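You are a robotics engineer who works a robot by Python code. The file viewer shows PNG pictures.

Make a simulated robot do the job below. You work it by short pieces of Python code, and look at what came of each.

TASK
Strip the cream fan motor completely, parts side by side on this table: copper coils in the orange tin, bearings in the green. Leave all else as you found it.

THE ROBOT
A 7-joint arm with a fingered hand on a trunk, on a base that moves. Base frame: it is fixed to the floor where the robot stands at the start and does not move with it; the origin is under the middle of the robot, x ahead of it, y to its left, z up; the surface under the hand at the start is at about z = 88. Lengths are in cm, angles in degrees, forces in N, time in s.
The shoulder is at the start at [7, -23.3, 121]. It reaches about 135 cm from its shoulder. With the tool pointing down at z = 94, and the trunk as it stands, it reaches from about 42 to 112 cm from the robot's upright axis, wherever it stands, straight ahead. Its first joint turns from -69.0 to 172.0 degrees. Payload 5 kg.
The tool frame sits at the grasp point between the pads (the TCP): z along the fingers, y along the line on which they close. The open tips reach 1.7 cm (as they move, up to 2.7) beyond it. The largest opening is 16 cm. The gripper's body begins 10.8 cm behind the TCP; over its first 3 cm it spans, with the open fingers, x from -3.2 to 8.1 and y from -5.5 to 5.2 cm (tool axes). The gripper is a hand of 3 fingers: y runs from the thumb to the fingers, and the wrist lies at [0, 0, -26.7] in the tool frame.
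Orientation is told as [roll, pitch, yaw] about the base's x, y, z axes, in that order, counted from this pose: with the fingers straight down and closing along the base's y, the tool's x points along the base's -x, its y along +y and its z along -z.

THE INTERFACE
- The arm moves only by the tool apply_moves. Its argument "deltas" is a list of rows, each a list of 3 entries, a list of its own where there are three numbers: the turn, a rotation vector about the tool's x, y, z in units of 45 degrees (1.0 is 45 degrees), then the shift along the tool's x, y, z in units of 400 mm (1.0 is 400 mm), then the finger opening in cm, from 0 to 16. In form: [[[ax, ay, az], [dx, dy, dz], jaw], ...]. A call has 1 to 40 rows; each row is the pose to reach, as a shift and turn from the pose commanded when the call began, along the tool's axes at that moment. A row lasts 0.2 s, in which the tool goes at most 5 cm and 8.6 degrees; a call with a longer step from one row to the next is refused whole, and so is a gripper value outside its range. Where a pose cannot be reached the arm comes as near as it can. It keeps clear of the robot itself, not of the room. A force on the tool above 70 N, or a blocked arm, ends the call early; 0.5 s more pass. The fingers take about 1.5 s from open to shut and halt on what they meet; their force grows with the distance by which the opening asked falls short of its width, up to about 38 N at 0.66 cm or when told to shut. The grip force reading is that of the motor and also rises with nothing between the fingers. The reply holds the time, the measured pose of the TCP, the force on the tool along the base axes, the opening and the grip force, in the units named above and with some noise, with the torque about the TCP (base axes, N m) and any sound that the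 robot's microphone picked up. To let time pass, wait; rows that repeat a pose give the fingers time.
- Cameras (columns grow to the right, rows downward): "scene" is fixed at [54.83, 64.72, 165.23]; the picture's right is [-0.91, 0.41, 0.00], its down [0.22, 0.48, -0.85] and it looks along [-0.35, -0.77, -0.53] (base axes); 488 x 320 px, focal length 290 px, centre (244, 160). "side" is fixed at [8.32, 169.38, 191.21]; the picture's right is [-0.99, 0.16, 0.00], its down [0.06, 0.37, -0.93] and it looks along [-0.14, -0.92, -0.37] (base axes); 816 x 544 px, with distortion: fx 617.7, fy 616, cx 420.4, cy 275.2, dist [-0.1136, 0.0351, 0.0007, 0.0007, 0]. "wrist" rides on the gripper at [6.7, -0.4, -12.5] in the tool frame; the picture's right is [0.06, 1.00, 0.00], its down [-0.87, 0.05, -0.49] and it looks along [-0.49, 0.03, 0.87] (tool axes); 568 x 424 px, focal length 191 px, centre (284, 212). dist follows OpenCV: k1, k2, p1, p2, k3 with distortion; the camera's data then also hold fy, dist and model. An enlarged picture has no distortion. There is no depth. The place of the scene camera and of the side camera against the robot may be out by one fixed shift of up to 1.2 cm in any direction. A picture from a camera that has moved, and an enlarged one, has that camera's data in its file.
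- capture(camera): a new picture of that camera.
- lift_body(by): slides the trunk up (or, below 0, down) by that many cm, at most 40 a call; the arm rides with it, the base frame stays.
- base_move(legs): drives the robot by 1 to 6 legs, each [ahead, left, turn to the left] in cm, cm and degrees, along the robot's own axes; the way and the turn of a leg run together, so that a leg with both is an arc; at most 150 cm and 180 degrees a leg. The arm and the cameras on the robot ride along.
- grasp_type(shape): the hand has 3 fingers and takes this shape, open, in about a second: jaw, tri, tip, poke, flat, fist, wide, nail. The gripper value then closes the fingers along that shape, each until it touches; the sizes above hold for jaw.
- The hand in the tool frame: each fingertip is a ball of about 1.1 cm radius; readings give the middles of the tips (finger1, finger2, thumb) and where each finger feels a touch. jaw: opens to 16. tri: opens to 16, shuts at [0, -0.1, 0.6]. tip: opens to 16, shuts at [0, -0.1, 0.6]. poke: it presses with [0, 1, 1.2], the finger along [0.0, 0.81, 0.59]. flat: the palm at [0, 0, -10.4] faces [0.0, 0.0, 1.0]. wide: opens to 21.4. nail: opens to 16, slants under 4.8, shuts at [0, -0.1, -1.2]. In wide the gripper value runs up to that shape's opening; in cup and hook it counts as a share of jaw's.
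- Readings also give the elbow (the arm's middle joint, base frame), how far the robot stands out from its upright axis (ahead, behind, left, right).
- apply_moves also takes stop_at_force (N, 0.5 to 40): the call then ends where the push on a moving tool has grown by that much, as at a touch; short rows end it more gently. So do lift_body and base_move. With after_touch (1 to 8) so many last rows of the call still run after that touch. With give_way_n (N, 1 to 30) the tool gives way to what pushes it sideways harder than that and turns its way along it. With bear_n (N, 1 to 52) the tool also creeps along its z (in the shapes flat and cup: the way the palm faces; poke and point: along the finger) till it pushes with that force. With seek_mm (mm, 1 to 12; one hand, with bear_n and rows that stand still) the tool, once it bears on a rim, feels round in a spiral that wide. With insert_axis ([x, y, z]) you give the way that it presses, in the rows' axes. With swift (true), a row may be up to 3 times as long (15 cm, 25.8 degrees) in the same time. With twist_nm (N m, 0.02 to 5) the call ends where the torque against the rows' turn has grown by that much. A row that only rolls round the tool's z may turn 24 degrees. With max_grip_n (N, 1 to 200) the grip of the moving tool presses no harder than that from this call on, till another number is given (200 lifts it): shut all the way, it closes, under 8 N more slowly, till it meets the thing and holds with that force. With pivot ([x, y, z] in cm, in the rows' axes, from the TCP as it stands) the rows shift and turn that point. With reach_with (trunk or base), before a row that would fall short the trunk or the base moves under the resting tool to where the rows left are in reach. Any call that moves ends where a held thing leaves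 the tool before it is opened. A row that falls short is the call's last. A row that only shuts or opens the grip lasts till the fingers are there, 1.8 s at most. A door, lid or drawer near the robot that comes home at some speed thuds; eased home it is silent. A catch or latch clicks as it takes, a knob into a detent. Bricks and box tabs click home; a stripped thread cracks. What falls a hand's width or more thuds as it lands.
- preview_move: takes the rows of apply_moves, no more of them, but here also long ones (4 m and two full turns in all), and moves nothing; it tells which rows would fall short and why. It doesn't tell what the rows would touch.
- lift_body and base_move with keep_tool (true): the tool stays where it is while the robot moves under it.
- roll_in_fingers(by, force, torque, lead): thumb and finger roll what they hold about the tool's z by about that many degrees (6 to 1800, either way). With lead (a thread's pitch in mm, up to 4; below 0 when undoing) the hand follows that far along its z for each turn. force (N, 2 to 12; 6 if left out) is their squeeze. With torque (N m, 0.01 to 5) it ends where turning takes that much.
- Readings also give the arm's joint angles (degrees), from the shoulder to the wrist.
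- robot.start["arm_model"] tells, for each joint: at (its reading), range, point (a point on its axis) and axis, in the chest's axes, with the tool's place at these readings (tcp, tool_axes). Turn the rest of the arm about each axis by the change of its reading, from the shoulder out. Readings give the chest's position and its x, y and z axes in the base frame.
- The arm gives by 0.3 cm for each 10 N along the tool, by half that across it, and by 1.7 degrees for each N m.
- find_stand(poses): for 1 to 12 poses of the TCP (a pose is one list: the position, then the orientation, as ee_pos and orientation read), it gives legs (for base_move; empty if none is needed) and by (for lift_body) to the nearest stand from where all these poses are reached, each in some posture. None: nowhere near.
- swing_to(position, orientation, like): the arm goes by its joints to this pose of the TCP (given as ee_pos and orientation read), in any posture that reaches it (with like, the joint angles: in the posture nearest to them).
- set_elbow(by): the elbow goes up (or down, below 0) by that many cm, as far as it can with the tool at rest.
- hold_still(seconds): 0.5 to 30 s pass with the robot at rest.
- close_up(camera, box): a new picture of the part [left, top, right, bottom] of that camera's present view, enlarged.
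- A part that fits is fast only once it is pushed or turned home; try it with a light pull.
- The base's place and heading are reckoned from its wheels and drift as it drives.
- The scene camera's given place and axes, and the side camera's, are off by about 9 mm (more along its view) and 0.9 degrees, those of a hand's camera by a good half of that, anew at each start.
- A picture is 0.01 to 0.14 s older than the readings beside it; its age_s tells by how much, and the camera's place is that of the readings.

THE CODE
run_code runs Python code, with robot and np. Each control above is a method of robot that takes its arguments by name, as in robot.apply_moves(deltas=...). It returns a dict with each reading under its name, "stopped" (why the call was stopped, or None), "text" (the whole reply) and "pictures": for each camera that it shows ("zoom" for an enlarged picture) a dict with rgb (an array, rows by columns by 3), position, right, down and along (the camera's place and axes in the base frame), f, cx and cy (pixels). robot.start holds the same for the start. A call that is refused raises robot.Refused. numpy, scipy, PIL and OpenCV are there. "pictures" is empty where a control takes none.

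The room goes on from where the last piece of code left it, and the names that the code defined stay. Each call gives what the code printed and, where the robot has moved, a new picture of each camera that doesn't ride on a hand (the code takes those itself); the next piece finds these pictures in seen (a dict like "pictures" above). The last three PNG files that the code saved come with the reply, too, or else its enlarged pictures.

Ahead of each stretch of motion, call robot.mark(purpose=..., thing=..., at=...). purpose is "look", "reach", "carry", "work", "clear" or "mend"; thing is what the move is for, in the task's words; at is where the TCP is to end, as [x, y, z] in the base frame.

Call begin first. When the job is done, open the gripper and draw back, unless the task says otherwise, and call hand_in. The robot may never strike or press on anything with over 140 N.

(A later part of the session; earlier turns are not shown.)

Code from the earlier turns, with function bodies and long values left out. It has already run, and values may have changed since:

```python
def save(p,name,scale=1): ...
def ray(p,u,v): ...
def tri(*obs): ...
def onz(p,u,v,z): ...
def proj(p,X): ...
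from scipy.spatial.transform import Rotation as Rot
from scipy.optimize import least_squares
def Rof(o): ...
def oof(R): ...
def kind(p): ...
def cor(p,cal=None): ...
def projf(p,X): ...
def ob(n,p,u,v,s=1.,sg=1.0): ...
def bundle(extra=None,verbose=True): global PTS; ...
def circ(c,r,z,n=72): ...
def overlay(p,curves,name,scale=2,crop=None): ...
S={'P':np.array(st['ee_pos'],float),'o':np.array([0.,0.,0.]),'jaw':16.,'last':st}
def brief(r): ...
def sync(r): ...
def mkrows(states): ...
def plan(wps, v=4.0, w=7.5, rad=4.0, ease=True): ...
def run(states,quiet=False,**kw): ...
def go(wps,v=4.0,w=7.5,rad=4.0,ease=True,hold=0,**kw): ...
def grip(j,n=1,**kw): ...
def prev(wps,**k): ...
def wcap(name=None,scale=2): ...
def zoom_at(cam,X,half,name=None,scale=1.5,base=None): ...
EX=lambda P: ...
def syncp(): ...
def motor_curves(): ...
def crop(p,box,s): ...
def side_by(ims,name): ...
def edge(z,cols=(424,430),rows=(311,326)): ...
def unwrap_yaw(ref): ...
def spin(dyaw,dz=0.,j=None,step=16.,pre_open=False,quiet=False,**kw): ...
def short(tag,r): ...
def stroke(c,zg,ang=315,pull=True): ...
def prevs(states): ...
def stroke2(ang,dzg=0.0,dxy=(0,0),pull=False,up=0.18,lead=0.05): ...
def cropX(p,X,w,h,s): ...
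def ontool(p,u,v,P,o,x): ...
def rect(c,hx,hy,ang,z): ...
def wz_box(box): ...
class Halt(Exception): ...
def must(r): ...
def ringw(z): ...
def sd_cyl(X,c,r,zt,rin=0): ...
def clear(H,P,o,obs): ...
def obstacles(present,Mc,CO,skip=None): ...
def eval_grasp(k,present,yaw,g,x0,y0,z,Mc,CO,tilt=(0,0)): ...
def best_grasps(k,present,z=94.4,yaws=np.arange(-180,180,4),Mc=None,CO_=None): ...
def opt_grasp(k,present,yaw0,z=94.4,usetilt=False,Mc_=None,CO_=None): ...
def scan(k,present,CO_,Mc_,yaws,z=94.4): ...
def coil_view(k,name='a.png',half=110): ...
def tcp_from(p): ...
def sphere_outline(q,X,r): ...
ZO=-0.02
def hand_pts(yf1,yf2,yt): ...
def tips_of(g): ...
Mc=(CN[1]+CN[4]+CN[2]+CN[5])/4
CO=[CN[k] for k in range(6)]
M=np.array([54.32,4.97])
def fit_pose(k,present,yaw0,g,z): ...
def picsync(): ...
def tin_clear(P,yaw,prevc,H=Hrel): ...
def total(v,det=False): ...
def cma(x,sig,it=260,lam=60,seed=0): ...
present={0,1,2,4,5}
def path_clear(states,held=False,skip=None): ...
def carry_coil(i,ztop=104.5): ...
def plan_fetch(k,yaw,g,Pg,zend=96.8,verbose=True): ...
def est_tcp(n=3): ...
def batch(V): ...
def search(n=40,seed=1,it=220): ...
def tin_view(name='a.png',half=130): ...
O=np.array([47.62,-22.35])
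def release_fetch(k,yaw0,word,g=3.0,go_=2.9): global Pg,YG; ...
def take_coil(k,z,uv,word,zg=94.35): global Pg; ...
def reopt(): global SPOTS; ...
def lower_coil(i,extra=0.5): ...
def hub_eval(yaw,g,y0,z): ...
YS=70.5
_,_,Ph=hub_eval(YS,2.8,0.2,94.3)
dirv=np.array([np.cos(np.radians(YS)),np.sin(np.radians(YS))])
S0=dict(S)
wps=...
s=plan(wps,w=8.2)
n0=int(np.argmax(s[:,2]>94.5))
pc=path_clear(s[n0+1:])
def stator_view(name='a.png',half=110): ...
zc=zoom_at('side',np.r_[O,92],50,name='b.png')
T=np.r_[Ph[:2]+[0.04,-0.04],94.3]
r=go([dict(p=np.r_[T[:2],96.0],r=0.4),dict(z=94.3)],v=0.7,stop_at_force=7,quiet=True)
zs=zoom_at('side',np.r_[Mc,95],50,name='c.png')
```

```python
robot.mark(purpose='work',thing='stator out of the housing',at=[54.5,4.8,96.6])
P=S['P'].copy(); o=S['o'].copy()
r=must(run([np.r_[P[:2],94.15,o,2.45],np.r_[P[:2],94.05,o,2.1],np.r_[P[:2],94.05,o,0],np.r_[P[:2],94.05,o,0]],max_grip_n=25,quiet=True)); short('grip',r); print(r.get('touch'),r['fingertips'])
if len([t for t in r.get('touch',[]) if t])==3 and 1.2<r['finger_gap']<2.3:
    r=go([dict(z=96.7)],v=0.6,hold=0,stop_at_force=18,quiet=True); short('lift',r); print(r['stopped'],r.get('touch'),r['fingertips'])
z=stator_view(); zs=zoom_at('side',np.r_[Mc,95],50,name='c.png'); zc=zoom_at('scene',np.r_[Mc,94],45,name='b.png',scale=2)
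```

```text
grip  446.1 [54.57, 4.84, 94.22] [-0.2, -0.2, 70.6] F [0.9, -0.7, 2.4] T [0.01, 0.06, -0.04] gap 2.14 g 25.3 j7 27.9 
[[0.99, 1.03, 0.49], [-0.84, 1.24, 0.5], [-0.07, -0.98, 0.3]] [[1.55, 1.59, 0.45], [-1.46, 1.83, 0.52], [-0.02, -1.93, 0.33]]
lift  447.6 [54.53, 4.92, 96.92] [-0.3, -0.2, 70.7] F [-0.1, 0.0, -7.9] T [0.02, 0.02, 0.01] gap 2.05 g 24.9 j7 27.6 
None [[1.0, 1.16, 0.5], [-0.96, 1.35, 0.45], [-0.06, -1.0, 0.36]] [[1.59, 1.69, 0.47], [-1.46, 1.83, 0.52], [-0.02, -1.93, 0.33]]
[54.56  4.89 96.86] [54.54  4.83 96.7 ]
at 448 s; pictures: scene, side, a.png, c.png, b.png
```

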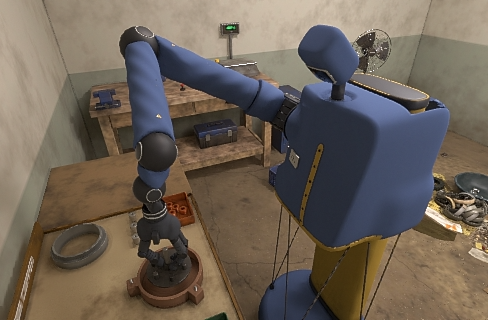

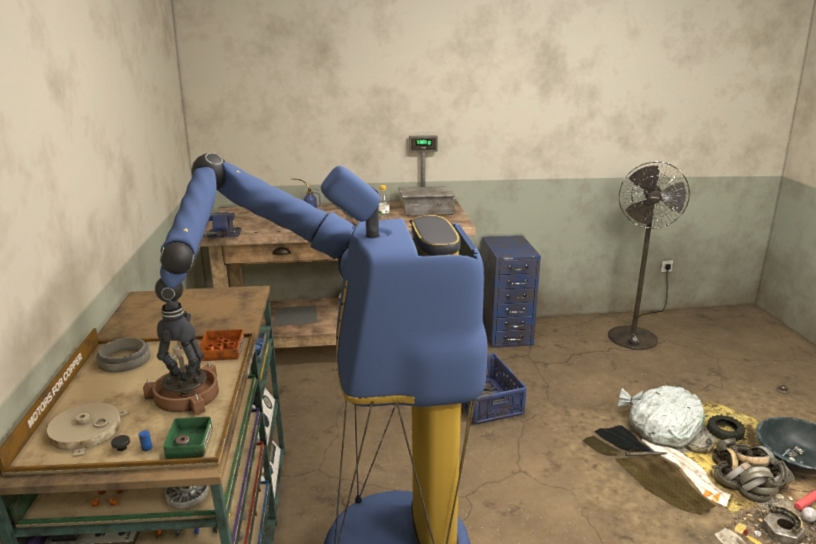

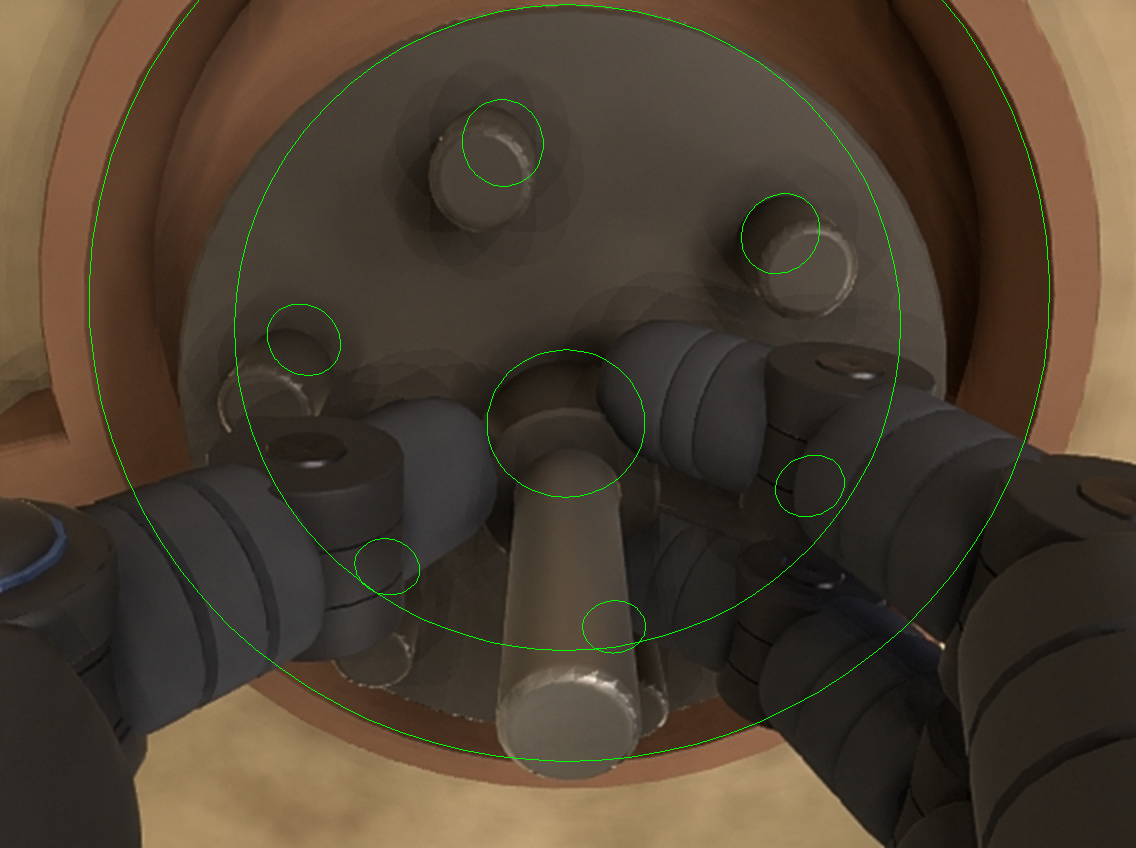

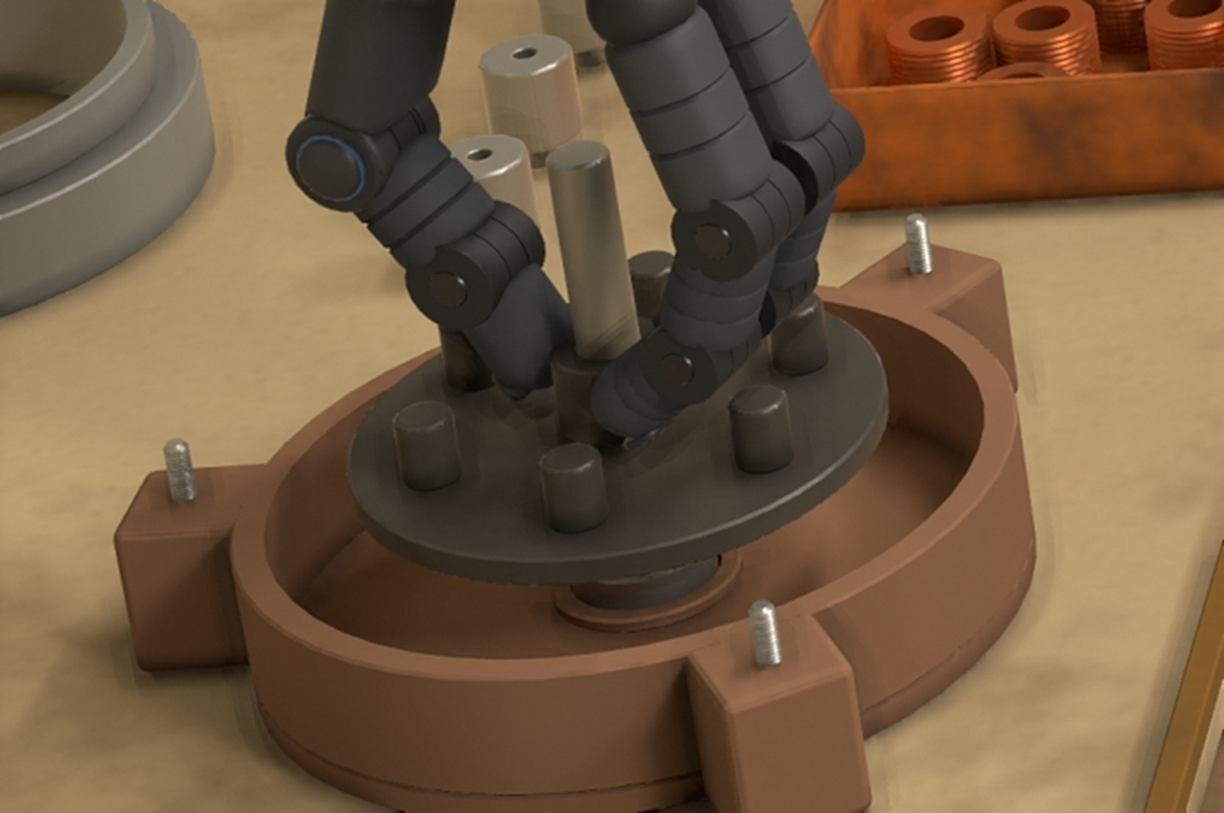

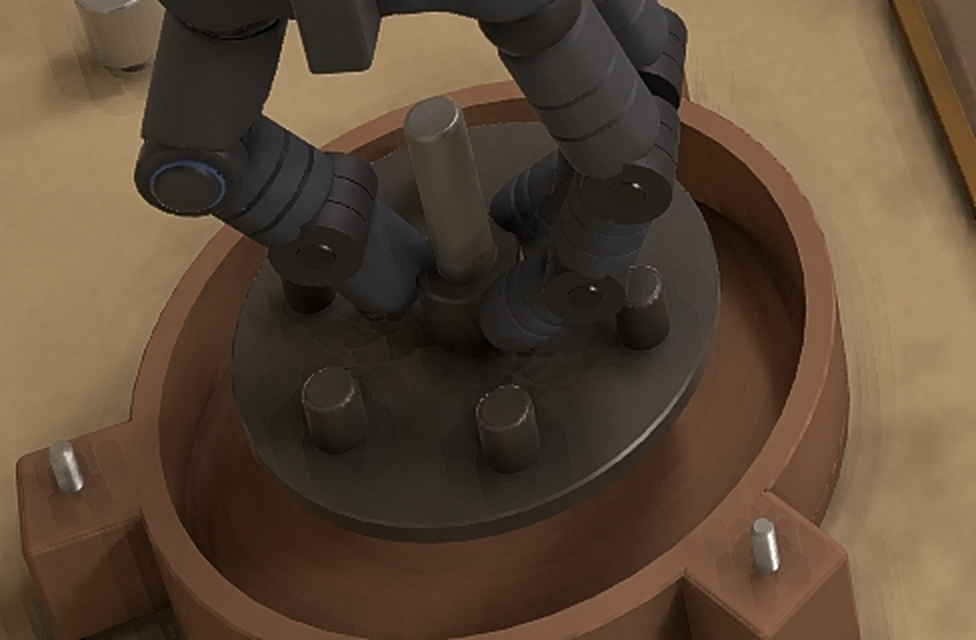

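```python
robot.mark(purpose='work',thing='stator up off the shaft',at=[54.5,4.8,107.0])
r=go([dict(z=107.0)],v=0.6,stop_at_force=10,quiet=True); short('lift',r); print(r['stopped'],r.get('touch'),r['fingertips'])
w=wcap('a.png'); zs=zoom_at('side',np.r_[Mc,98],60,name='c.png'); zc=zoom_at('scene',np.r_[Mc,96],55,name='b.png',scale=2)
```

```text
lift  452.4 [54.63, 4.87, 107.29] [-0.3, -0.2, 70.7] F [-0.8, 0.1, -8.8] T [0.01, -0.02, 0.0] gap 2.02 g 25.2 j7 25.5 
None [[0.97, 1.09, 0.44], [-0.84, 1.27, 0.5], [-0.1, -0.94, 0.29]] [[1.59, 1.69, 0.47], [-1.46, 1.8, 0.57], [-0.08, -1.73, 0.34]]
at 452 s; pictures: scene, side, a.png, c.png, b.png
```

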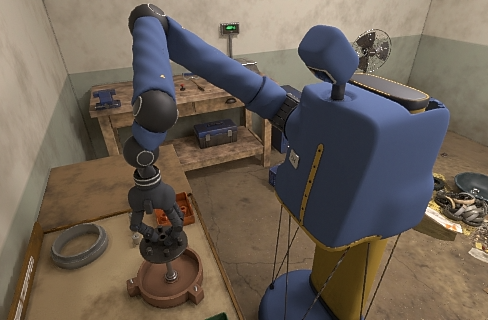

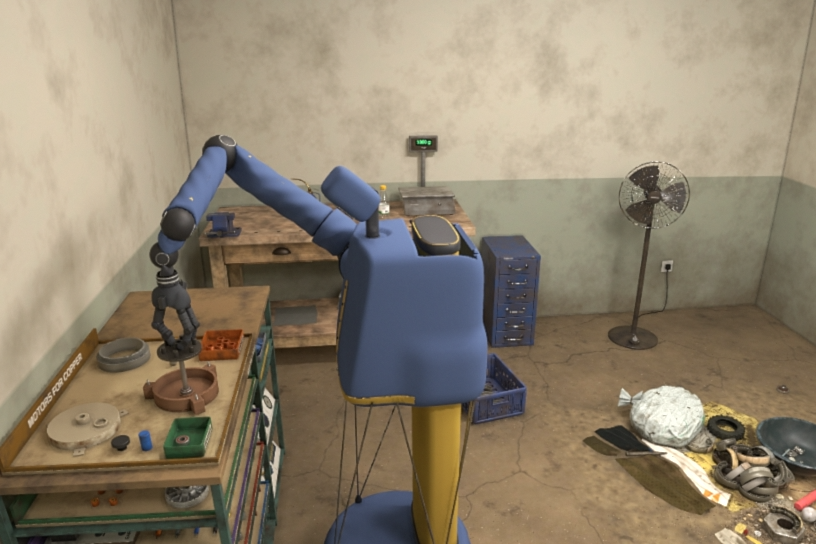

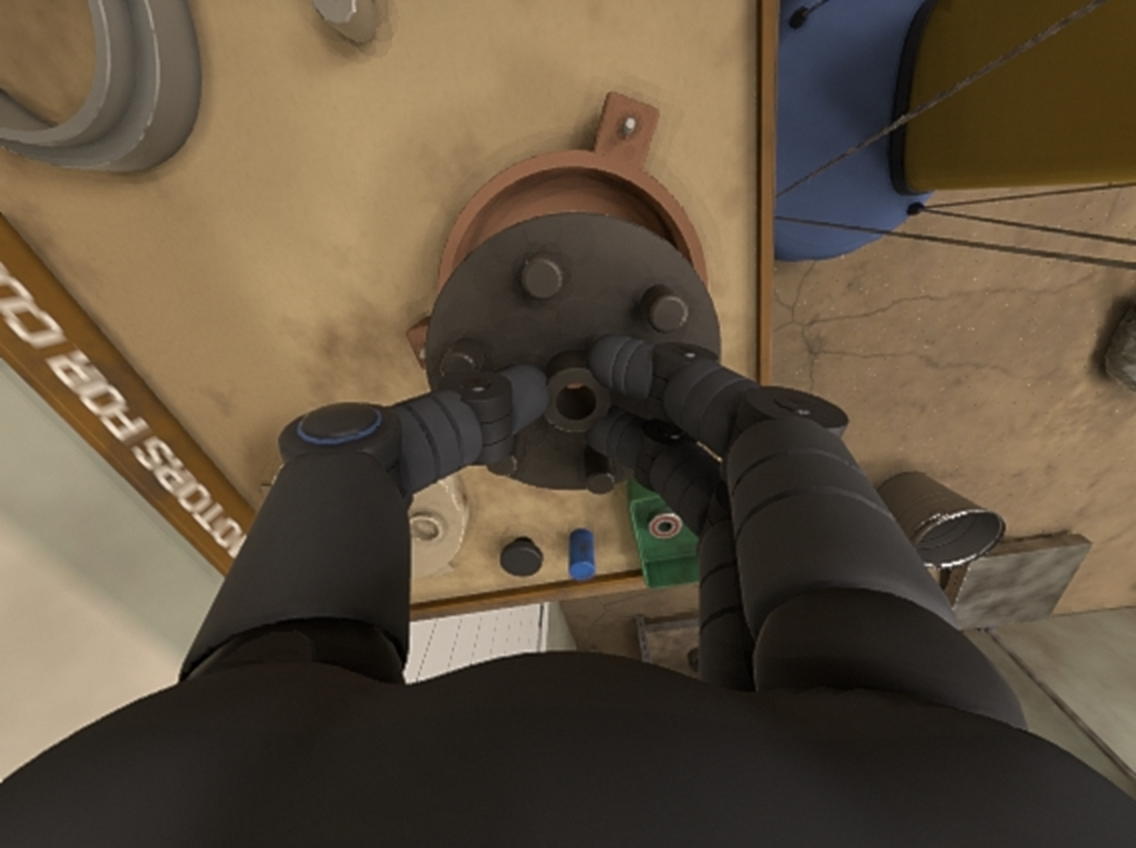

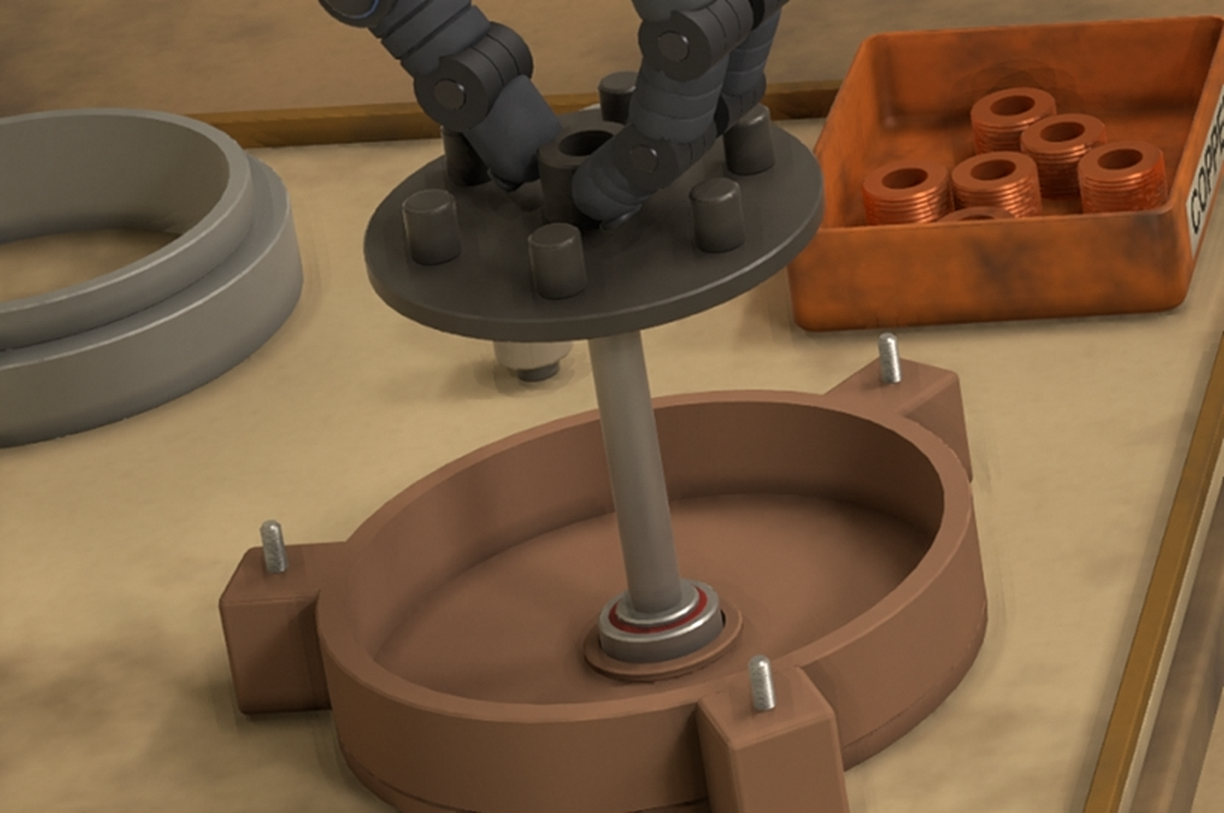

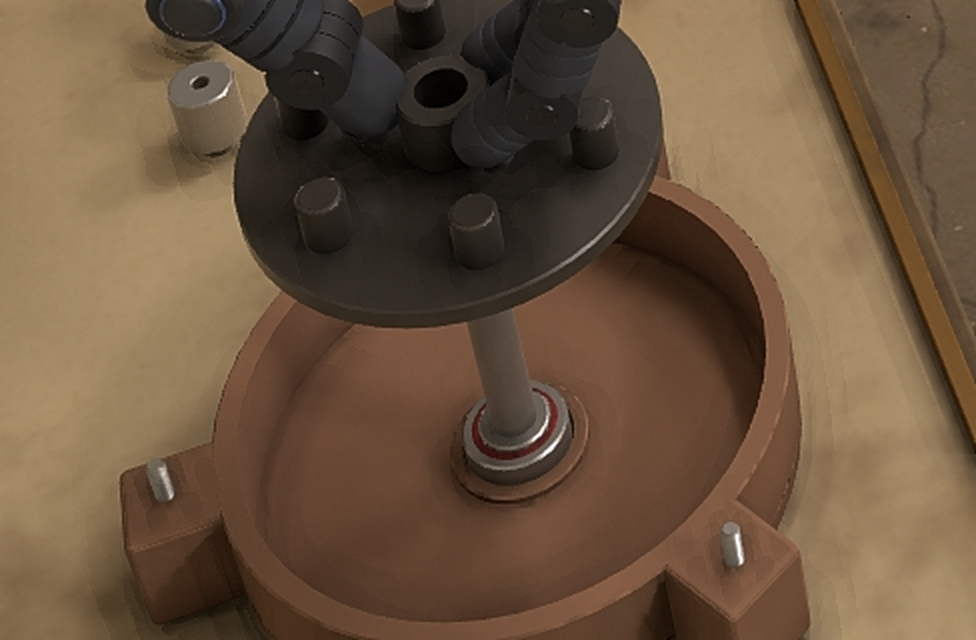

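```python
zb1=zoom_at('side',np.r_[Mc,91],16); zb2=zoom_at('scene',np.r_[Mc,91],18)
cur=[circ(Mc,1.7,91.0),circ(Mc,1.7,90.0),circ(Mc,2.2,90.0),circ(Mc,0.73,91.0)]
overlay(zb1,cur,'a.png',1.4); overlay(zb2,cur,'b.png',2)
zz=zoom_at('side',np.r_[72,0,90],100); overlay(zz,[circ([78.5,-1.5],6.3,89.2),circ([80,-19.6],8.3,89.2),circ([79.3,20],9.35,89.2)],'c.png',1.5)
print(tri([(cor(zs),658/1.5,607/1.5),(cor(zc),515/2,428/2)]) if True else '')
```

```text
Traceback (most recent call last):
  File "code123", line 5, in <module>
    print(tri([(cor(zs),658/1.5,607/1.5),(cor(zc),515/2,428/2)]) if True else '')
          ~~~^^^^^^^^^^^^^^^^^^^^^^^^^^^^^^^^^^^^^^^^^^^^^^^^^^^
  File "code3", line 12, in tri
    A=np.zeros((3,3));b=np.zeros(3);rs=[ray(*o) for o in obs]
                                        ~~~^^^^
TypeError: ray() missing 1 required positional argument: 'v'
at 452 s; pictures: a.png, b.png, c.png
```

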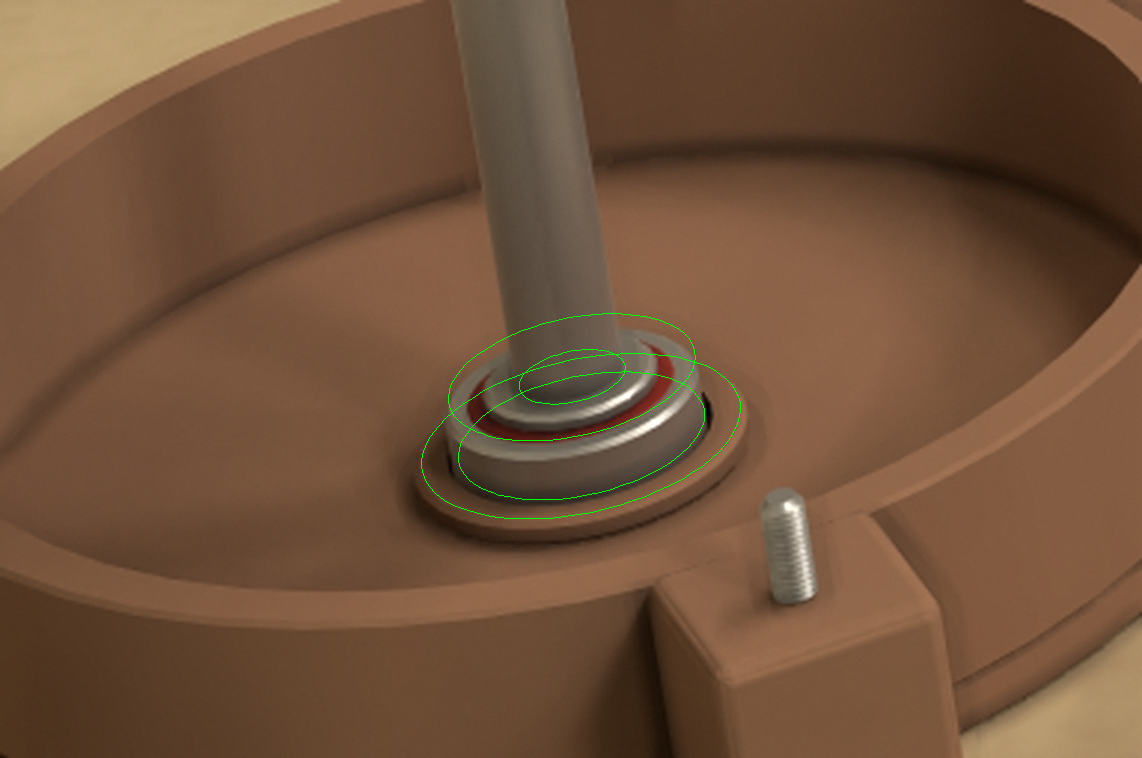

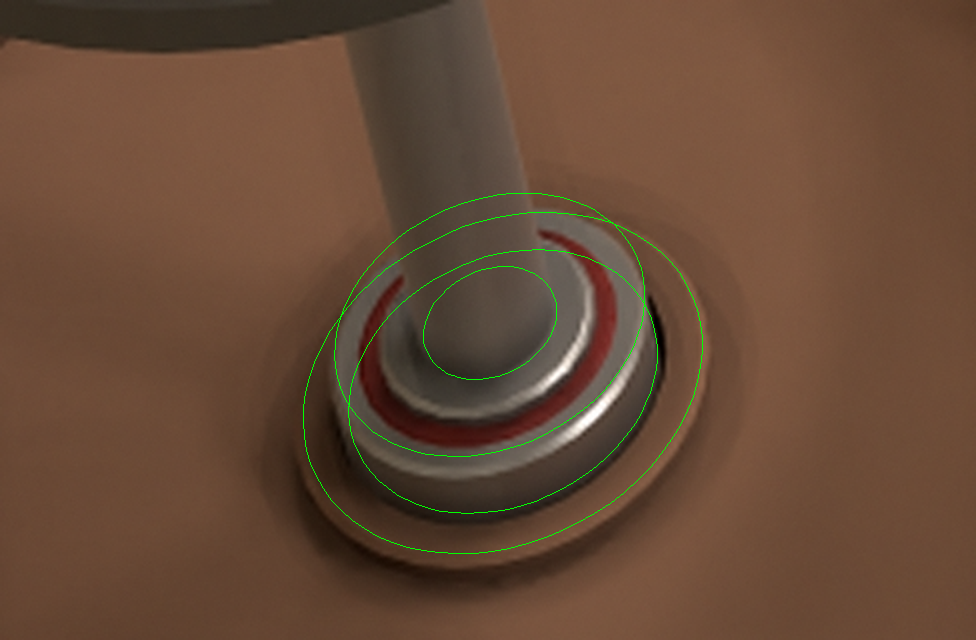

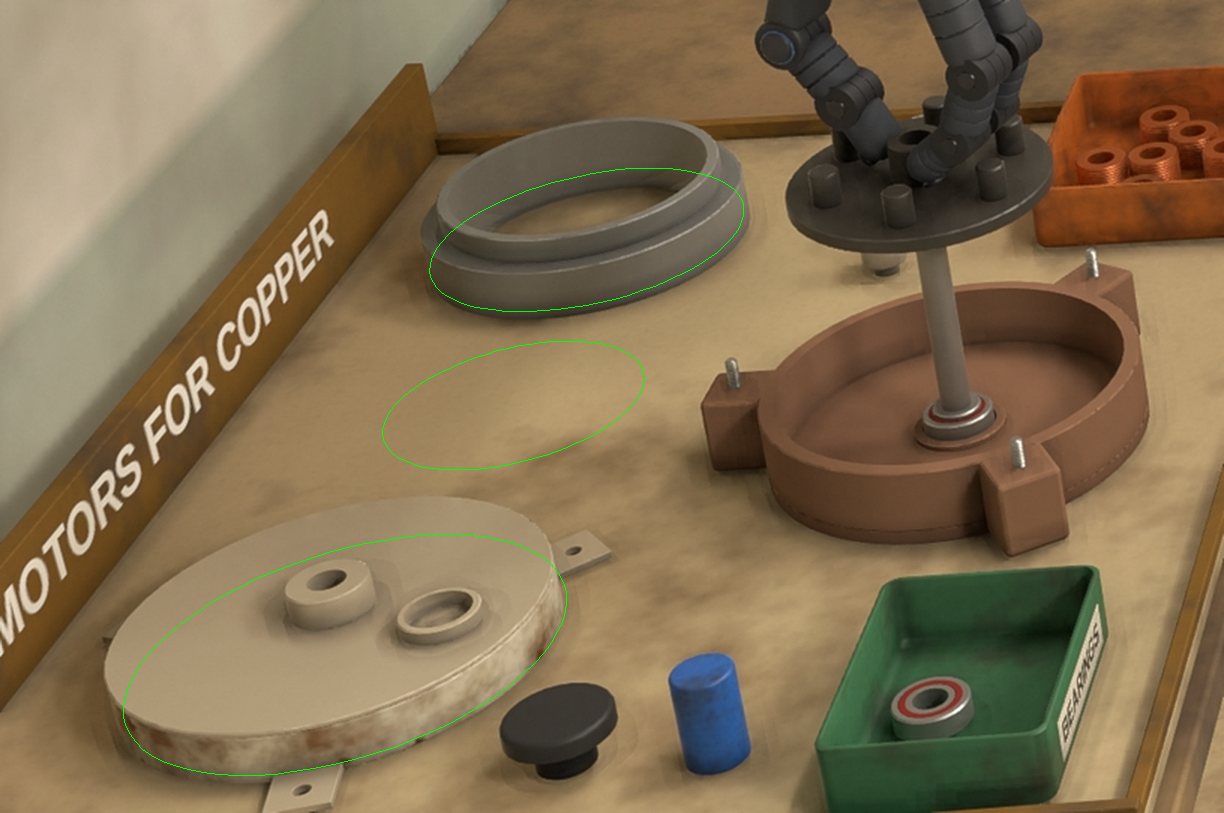

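```python
print('sign foot',[onz(cor(zz),u/1.5,v/1.5,89.2).round(1) for u,v in[(300,325),(200,455),(100,580)]])
T=np.array([80.3,-0.5,92.1])
robot.mark(purpose='carry',thing='stator onto the table',at=T.tolist())
r=must(go([dict(p=[68,2,107.0],r=5),dict(p=[T[0],T[1],99.0],yaw=78,r=4),dict(z=93.6)],v=3.0,quiet=True)); short('over',r); print(r.get('touch'))
r=go([dict(z=91.3)],v=0.5,stop_at_force=5,quiet=True); short('down',r); print(r['stopped'],r.get('touch'))
w=wcap('a.png'); zs=zoom_at('side',np.r_[T[:2],92],55,name='c.png')
```

```text
sign foot [array([ 92.9, -11.6,  89.2]), array([93.1,  1.4, 89.2]), array([93.5, 12.4, 89.2])]
over  455.7 [80.39, -0.57, 93.85] [-0.3, 0.0, 77.9] F [-0.6, -0.3, -8.0] T [-0.03, -0.03, 0.01] gap 1.92 g 25.1 j7 -8.7 
[[0.97, 0.98, 0.43], [-0.89, 1.33, 0.48], [-0.08, -1.03, 0.46]]
down stop 457.3 [80.38, -0.43, 92.03] [-0.3, 0.0, 77.9] F [0.3, 0.0, -6.6] T [0.02, -0.03, 0.0] gap 1.92 g 25.2 j7 -8.6 
stopped in row 5: the force on the tool changed by as much as was asked; the commanded pose now lies on the row's line, as far along as the tool got [[1.0, 1.04, 0.51], [-1.0, 1.22, 0.48], [0.03, -0.99, 0.3]]
at 457 s; pictures: scene, side, a.png, c.png
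```

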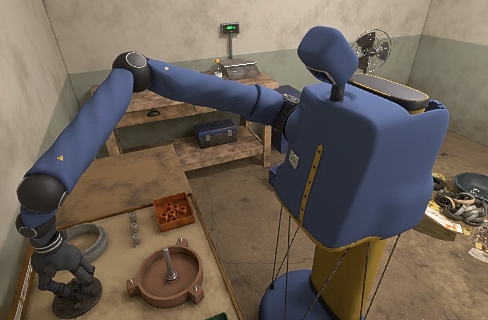

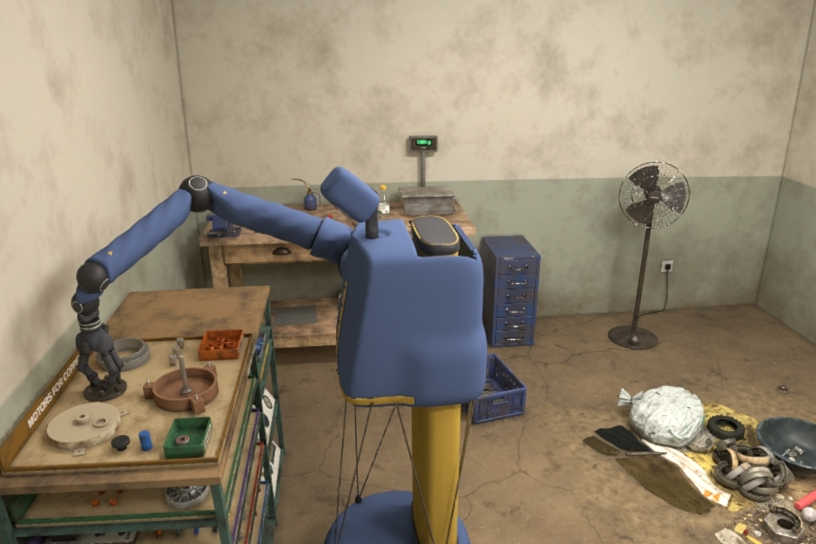

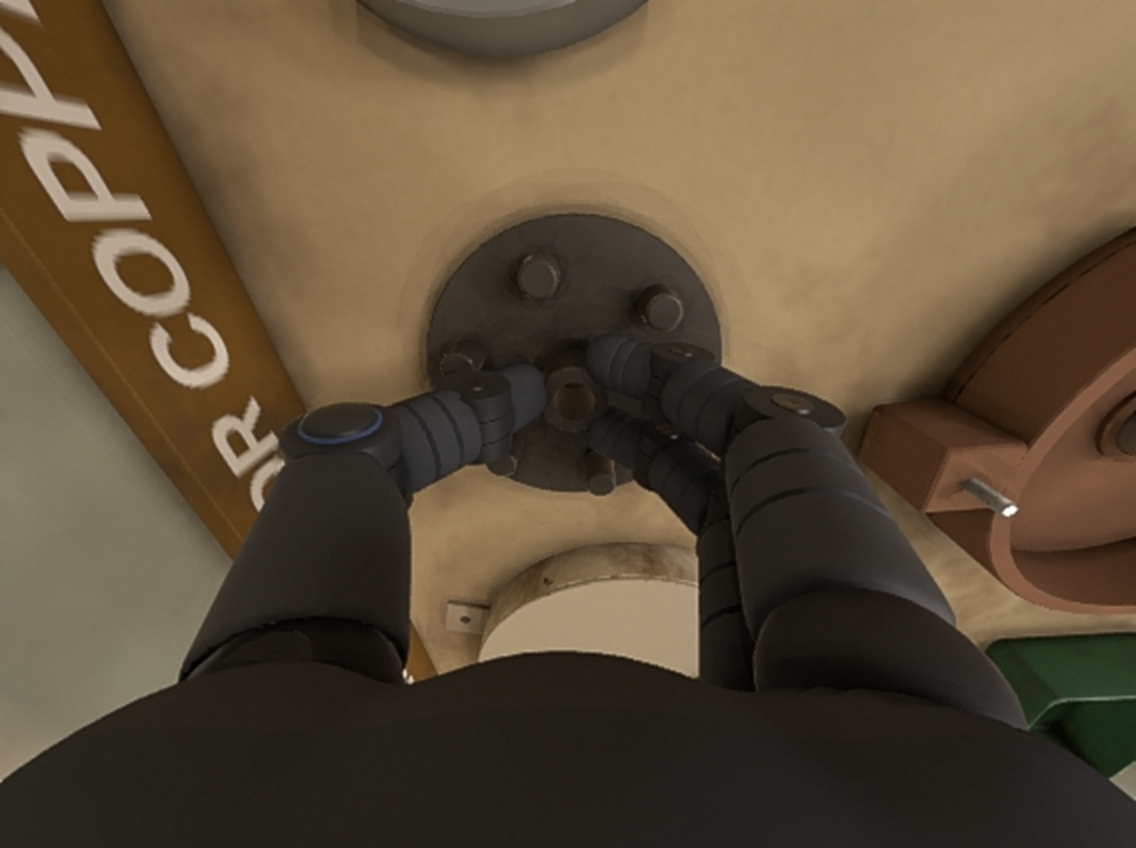

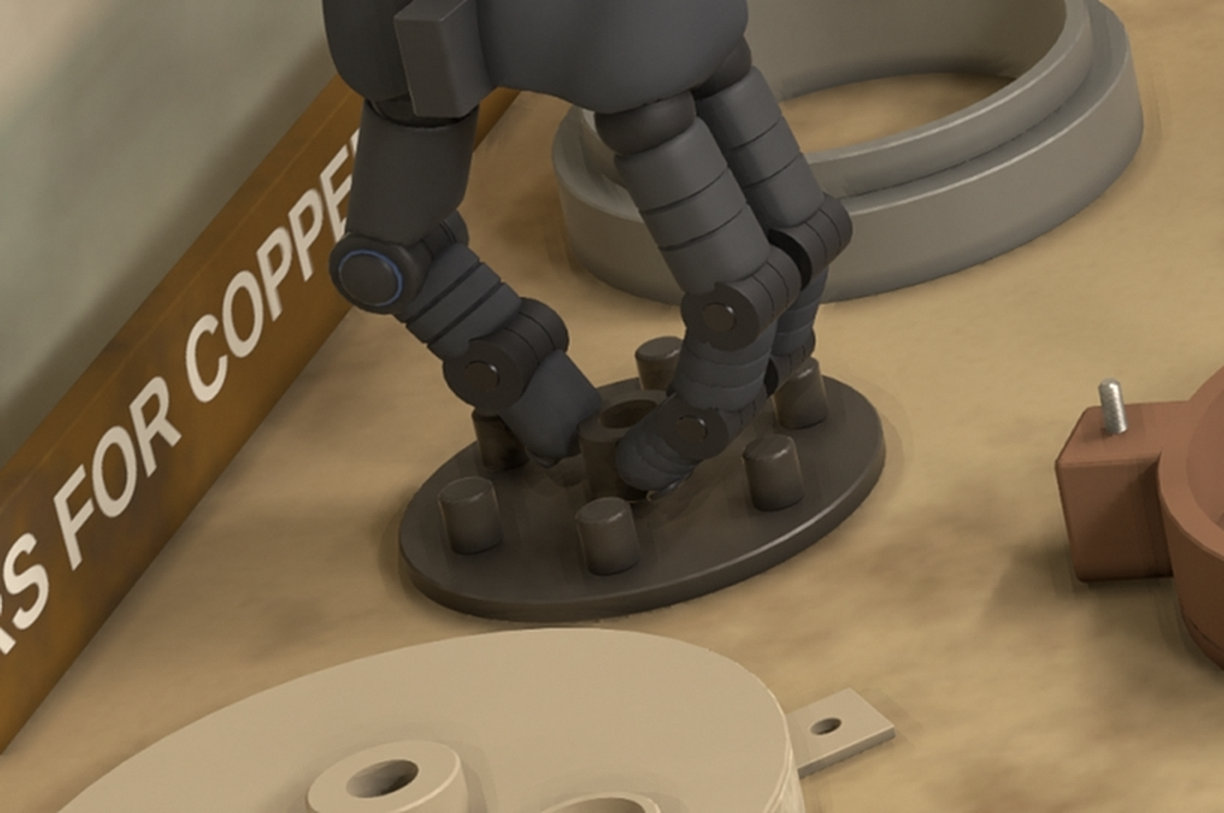

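```python
print(robot.start['arm_model'])
print(S['last']['text'])
zs=zoom_at('side',np.r_[Mc,96],42); zc=zoom_at('scene',np.r_[Mc,96],40)
cur=[circ(Mc,0.73,102.2),circ(Mc,0.73,96),circ(Mc,1.15,91.1),circ(Mc,1.75,90.8)]
overlay(zs,cur,'a.png',1.5); overlay(zc,cur,'b.png',2)
```

```text
{'at': [135.81, 41.43, -114.15, 114.97, -83.7, 33.13, 68.12], 'range': [[-66.0, 170.0], [-23.0, 147.0], [-147.0, 147.0], [2.0, 144.0], [-84.0, 84.0], [-115.0, 115.0], [-172.0, 172.0]], 'point': [[6.54, -14.04, 0.14], [6.54, -22.83, 0.17], [15.31, -33.94, 9.31], [38.46, -57.29, 31.19], [59.5, -20.31, 29.24], [64.33, -22.29, 21.4], [64.36, -22.32, 15.9]], 'axis': [[0.0, -1.0, 0.004], [0.7197, -0.0028, -0.6942], [0.5205, -0.6595, 0.5423], [-0.4688, 0.3101, 0.8271], [0.7732, -0.3087, 0.554], [0.3732, 0.9278, -0.0037], [0.0068, -0.0068, -1.0]], 'slides': [False, False, False, False, False, False, False], 'tcp': [64.51, -22.47, -5.28], 'tool_axes': [[-1.0, 0.0004, -0.0068], [0.0005, 1.0, -0.0068], [0.0068, -0.0068, -1.0]]}
clock: 457.3
ee_pos: [80.38, -0.43, 92.03]
orientation: [-0.3, 0.0, 77.9]
contact_force: [0.3, 0.0, -6.6]
torque: [0.02, -0.03, 0.0]
finger_gap: 1.92
grasp_force: 25.2
shape: jaw
fingertips: [[1.48, 1.57, 0.5], [-1.49, 1.81, 0.55], [-0.07, -1.86, 0.38]]
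touch: [[1.0, 1.04, 0.51], [-1.0, 1.22, 0.48], [0.03, -0.99, 0.3]]
joint angles: [115.0, 9.1, -126.4, 79.1, -62.8, 29.5, -8.6]
elbow: [49.79, -29.17, 142.69]
joints allow a turn about the tool's z of: [190.0, -170.0]
trunk travel left (down, up): [-59.8, 34.2]
robot x, y, heading: [-8.95, 0.23, 0.0]
stands out: [97.0, 28.0, 28.0, 39.2]
chest position: [-8.28, -0.27, 120.73]
chest axes: [[1.0, -0.0002, -0.006], [0.0002, 1.0, 0.0021], [0.006, -0.0021, 1.0]]
stopped in row 5: the force on the tool changed by as much as was asked; the commanded pose now lies on the row's line, as far along as the tool got
at 457 s; pictures: a.png, b.png
```

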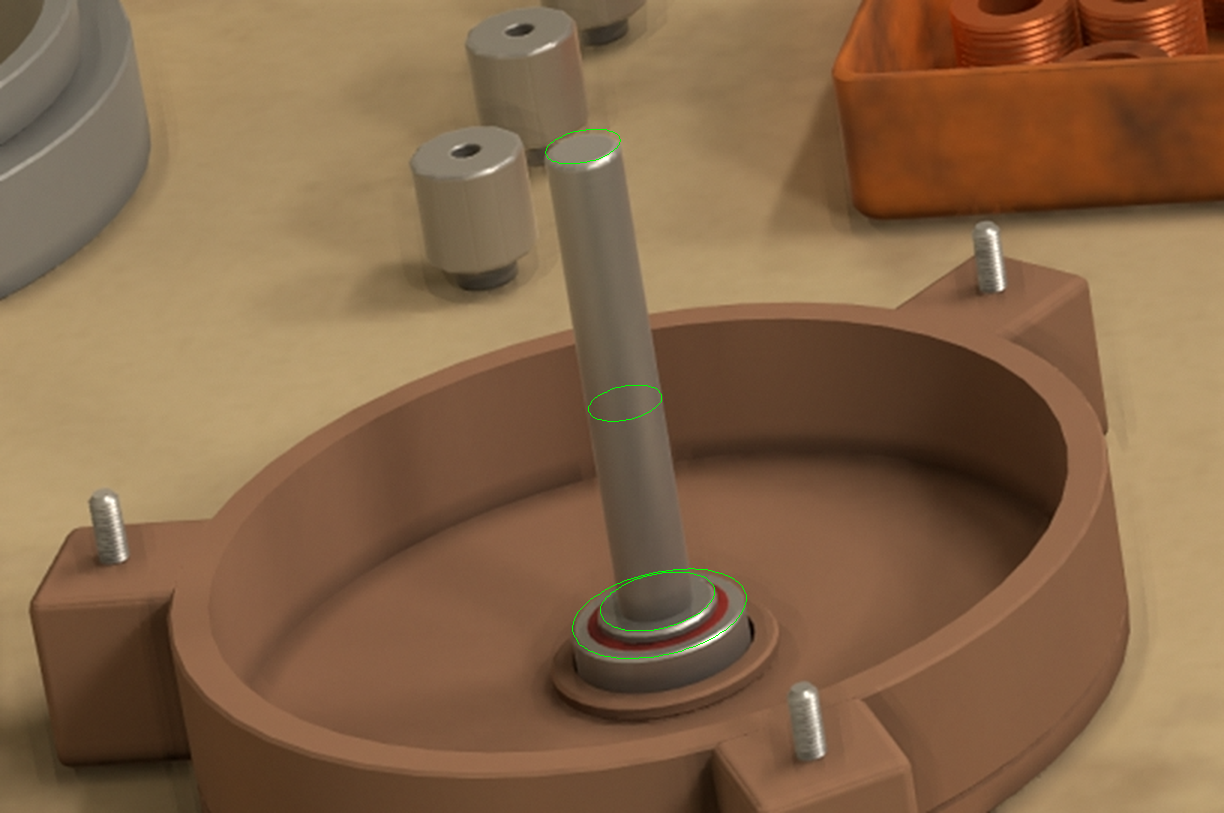

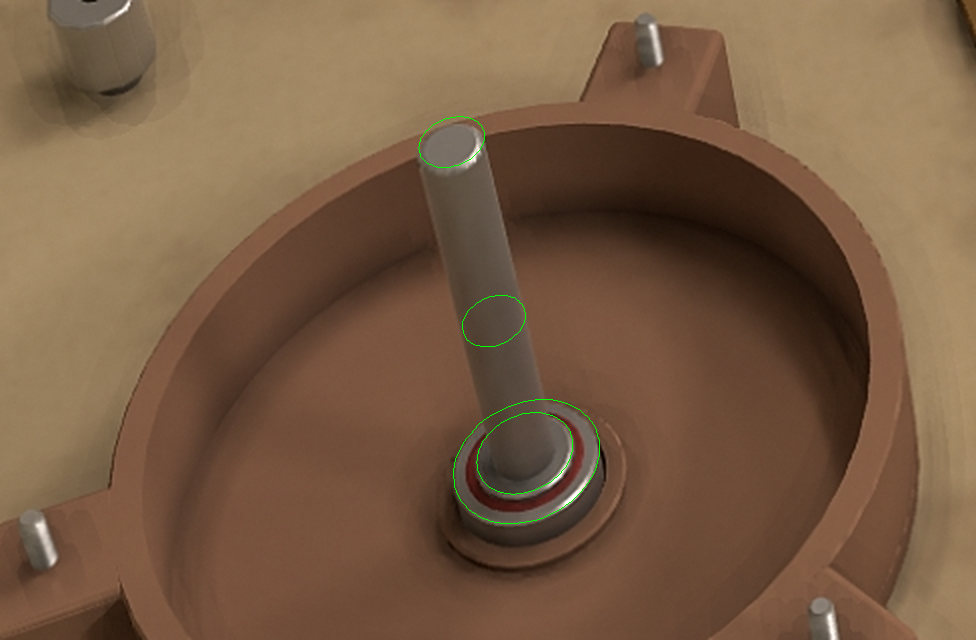

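```python
def side_pose(psi,th,z,back=0.0):
    o=np.array([0,-th,psi],float); R=Rof(o)
    return np.r_[Mc,z]-R@np.array([0,0,0.55+back]),o
def prev_full(states):
    r=robot.preview_move(deltas=mkrows(np.array(states,float))); return r
for psi in (60,70,80,90):
  for th in (75,83):
    Pg_,og=side_pose(psi,th,99.2); d=Rof(og)[:,2]
    S0=dict(S); S['jaw']=2.5
    s=plan([dict(z=98,r=3),dict(p=Pg_+[4,0,9]-d*3,o=[0,-th*0.85,psi],j=5,r=4),dict(p=Pg_+[0,0,3]-d*1.5,o=og,r=1.5),dict(p=Pg_)],w=8.2); S.update(S0)
    r=prev_full(s); print(psi,th,len(s),r['text'][:300].replace('\n',' | '))
print(r.keys())
```

```text
60 75 15 every row is in reach | fingertips at the last pose, as now bent (base frame): [[52.6, 5.3, 97.9], [52.8, 6.0, 100.8], [55.8, 3.8, 99.4]]
60 83 16 every row is in reach | fingertips at the last pose, as now bent (base frame): [[52.7, 5.4, 97.8], [52.7, 5.9, 100.8], [55.8, 3.8, 99.3]]
70 75 15 every row is in reach | fingertips at the last pose, as now bent (base frame): [[52.6, 5.0, 97.9], [52.7, 5.8, 100.8], [56.0, 4.1, 99.4]]
70 83 16 every row is in reach | fingertips at the last pose, as now bent (base frame): [[52.6, 5.2, 97.8], [52.6, 5.6, 100.8], [56.0, 4.1, 99.3]]
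80 75 15 every row is in reach | fingertips at the last pose, as now bent (base frame): [[52.6, 4.7, 97.9], [52.5, 5.5, 100.8], [56.1, 4.4, 99.4]]
80 83 16 every row is in reach | fingertips at the last pose, as now bent (base frame): [[52.6, 4.9, 97.8], [52.5, 5.3, 100.8], [56.1, 4.4, 99.3]]
90 75 15 every row is in reach | fingertips at the last pose, as now bent (base frame): [[52.6, 4.4, 97.9], [52.4, 5.2, 100.8], [56.1, 4.7, 99.4]]
90 83 16 every row is in reach | fingertips at the last pose, as now bent (base frame): [[52.6, 4.6, 97.8], [52.4, 5.0, 100.8], [56.1, 4.7, 99.3]]
dict_keys(['stopped', 'text', 'every row is in reach', 'fingertips at the last pose, as now bent (base frame)', 'pictures'])
at 457 s; pictures: scene, side
```

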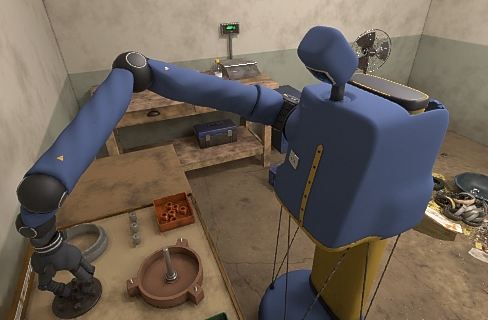

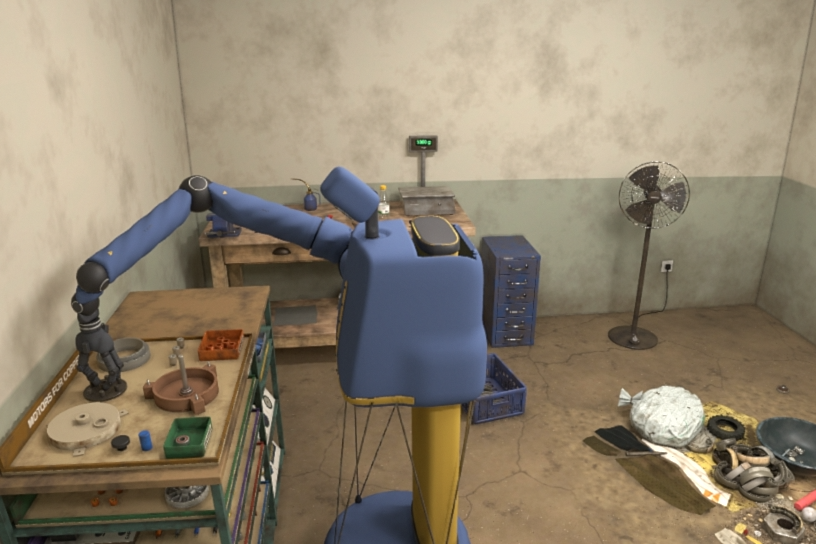

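```python
AM=robot.start['arm_model']; qa=np.array(AM['at']); AX=np.array(AM['axis']); AX/=np.linalg.norm(AX,axis=1)[:,None]; PT=np.array(AM['point']); RG=np.array(AM['range'])
TA=np.array(AM['tool_axes']).T
def fk(q,r=None):
    r=r or S['last']; Cp=np.array(r['chest position']); Cr=np.array(r['chest axes']).T
    R=np.eye(3); t=np.zeros(3); pts=[]
    for i in range(7):
        pts.append(R@PT[i]+t)
        Ri=Rot.from_rotvec(AX[i]*np.radians(q[i]-qa[i])).as_matrix(); t=R@(PT[i]-Ri@PT[i])+t; R=R@Ri
    return Cr@(R@np.array(AM['tcp'])+t)+Cp, Cr@R@TA, np.array(pts)@Cr.T+Cp
q0=np.array(S['last']['joint angles']); print(fk(q0)[0],fk(q0)[2][3])
def ik(q0,P,o,wq=0.02,qref=None):
    Rt=Rof(o)
    def f(q):
        p,R,_=fk(q); return np.r_[p-P,30*Rot.from_matrix(Rt.T@R).as_rotvec(),wq*0.1*(q-(q0 if qref is None else qref))]
    s_=least_squares(f,np.clip(q0,RG[:,0]+.1,RG[:,1]-.1),bounds=(RG[:,0],RG[:,1])); return s_.x,np.abs(s_.fun[:6]).max()
# body spheres (tool frame): palm, wrist, camera
BODY=np.array([[0,y,z,3.3] for y in(-2.4,0,2.4) for z in(-12.5,-15,-17)]+[[0,0,z,3.9] for z in(-19,-21,-23)]+[[0,0,-26.7,4.8]]+[[7.0,-0.4+dy,z,1.5] for dy in(-1,1) for z in(-13,-14.7)]+[[4.5,-0.4,-13.5,1.0],[5.5,-0.4,-16,0.5],[-3.3,0,-12,0.9],[-3.3,0,-14,0.9]])
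ENV=[(M,9.35,93.15),([64.95,4.7],2.0,93.15),([48.95,14.45],2.0,93.15),([48.55,-4.1],2.0,93.15)]+[(c,0.3,94.7) for c in([64.95,4.7],[48.95,14.45],[48.55,-4.1])]+[([62,y],1.25,92.6) for y in(-25.5,-19.7,-14.1)]+[([80,-19.6],8.3,93.5),([79.3,20],9.35,91.3),([79.3,20],1.8,93),([80.4,-0.45],6.3,89.9),([80.4,-0.45],5.2,91.8),([80.4,-0.45],1.35,92.3),([60,30],1.3,93.5),([66.5,29.8],2.3,92),([47.6,-19],7.0,92.8),([47.6,-25.5],7.0,92.8),([52,-17],2.6,92.8),([43,-17],2.6,92.8),([48.7,29.4],7.8,92.8),([60,0],60,89.2)]
def env_clear(s,shaft=True,extra=None,env=None):
    worst=(99,None); prev_=s[0]
    for u1 in s:
        for t in(0.5,1):
            u=prev_+(u1-prev_)*t; yf,yt=tips_of(max(u[6],1.2)); H=np.vstack([hand_pts(yf,yf,yt),BODY]+([extra] if extra is not None else []))
            X=H[:,:3]@Rof(u[3:6]).T+u[:3]
            for ob_ in (env or ENV)+([(Mc,0.73,102.3)] if shaft else []):
                d=sd_cyl(X,*ob_)-H[:,3]; i=int(d.argmin())
                if d[i]<worst[0]: worst=(round(float(d[i]),2),u[:6].round(1).tolist(),H[i].round(1).tolist(),np.round(ob_[0],1).tolist())
        prev_=u1
    return worst
for psi,th,zg in((80,83,99.2),(80,80,99.2),(85,83,99.2),(80,86,99.4)):
    Pg_,og=side_pose(psi,th,zg); d=Rof(og)[:,2]
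    S0=dict(S); S['jaw']=2.5
    s=plan([dict(z=98,r=3),dict(p=Pg_+[5,0,7]-d*4,o=[0,-th*0.8,psi],j=5,r=4),dict(p=Pg_+[0,0,1.5]-d*3,o=og,r=1.5),dict(p=Pg_)],w=8.2); S.update(S0)
    print(psi,th,len(s),env_clear(s[2:]))
    q=q0.copy()
    for u in s: q,e=ik(q,u[:3],u[3:6])
    print(q.round(0),round(e,3),fk(q)[2][3:].round(1).tolist())
```

```text
[79.97783711 -0.16724976 92.45151276] [ 49.93889809 -28.95467073 142.33559317]
80 83 15 (0.65, [54.1, 3.6, 99.7, 0.0, -83.0, 80.0], [7.0, 0.6, -14.7, 1.5], [47.6, -19.0])
[  85.   57. -108.  128.    7.    9.  -17.] 0.0 [[31.7, -68.2, 116.9], [46.7, -30.5, 104.1], [49.6, -21.7, 102.5], [50.6, -16.3, 101.8]]
80 80 15 (1.25, [54.2, 4.4, 99.3, 0.0, -80.0, 80.0], [7.0, 0.6, -14.7, 1.5], [47.6, -19.0])
[  87.   57. -109.  128.    4.    8.  -16.] 0.0 [[31.8, -68.2, 118.1], [46.9, -30.3, 105.9], [49.7, -21.5, 103.9], [50.6, -16.1, 103.0]]
85 83 15 (0.94, [54.2, 3.6, 99.7, 0.0, -83.0, 85.0], [7.0, 0.6, -14.7, 1.5], [47.6, -19.0])
[  85.   56. -108.  125.    5.   16.  -17.] 0.0 [[32.2, -67.8, 117.0], [48.8, -30.7, 104.3], [52.0, -22.0, 102.5], [52.4, -16.6, 101.8]]
80 86 16 (0.3, [54.0, 2.9, 100.4, 0.0, -85.9, 80.0], [7.0, 0.6, -14.7, 1.5], [47.6, -19.0])
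[  83.   57. -108.  127.   10.   10.  -18.] 0.0 [[31.5, -68.2, 115.7], [46.4, -30.6, 102.5], [49.6, -21.8, 101.3], [50.5, -16.4, 100.9]]
at 457 s; pictures: none, as the robot has not moved
```

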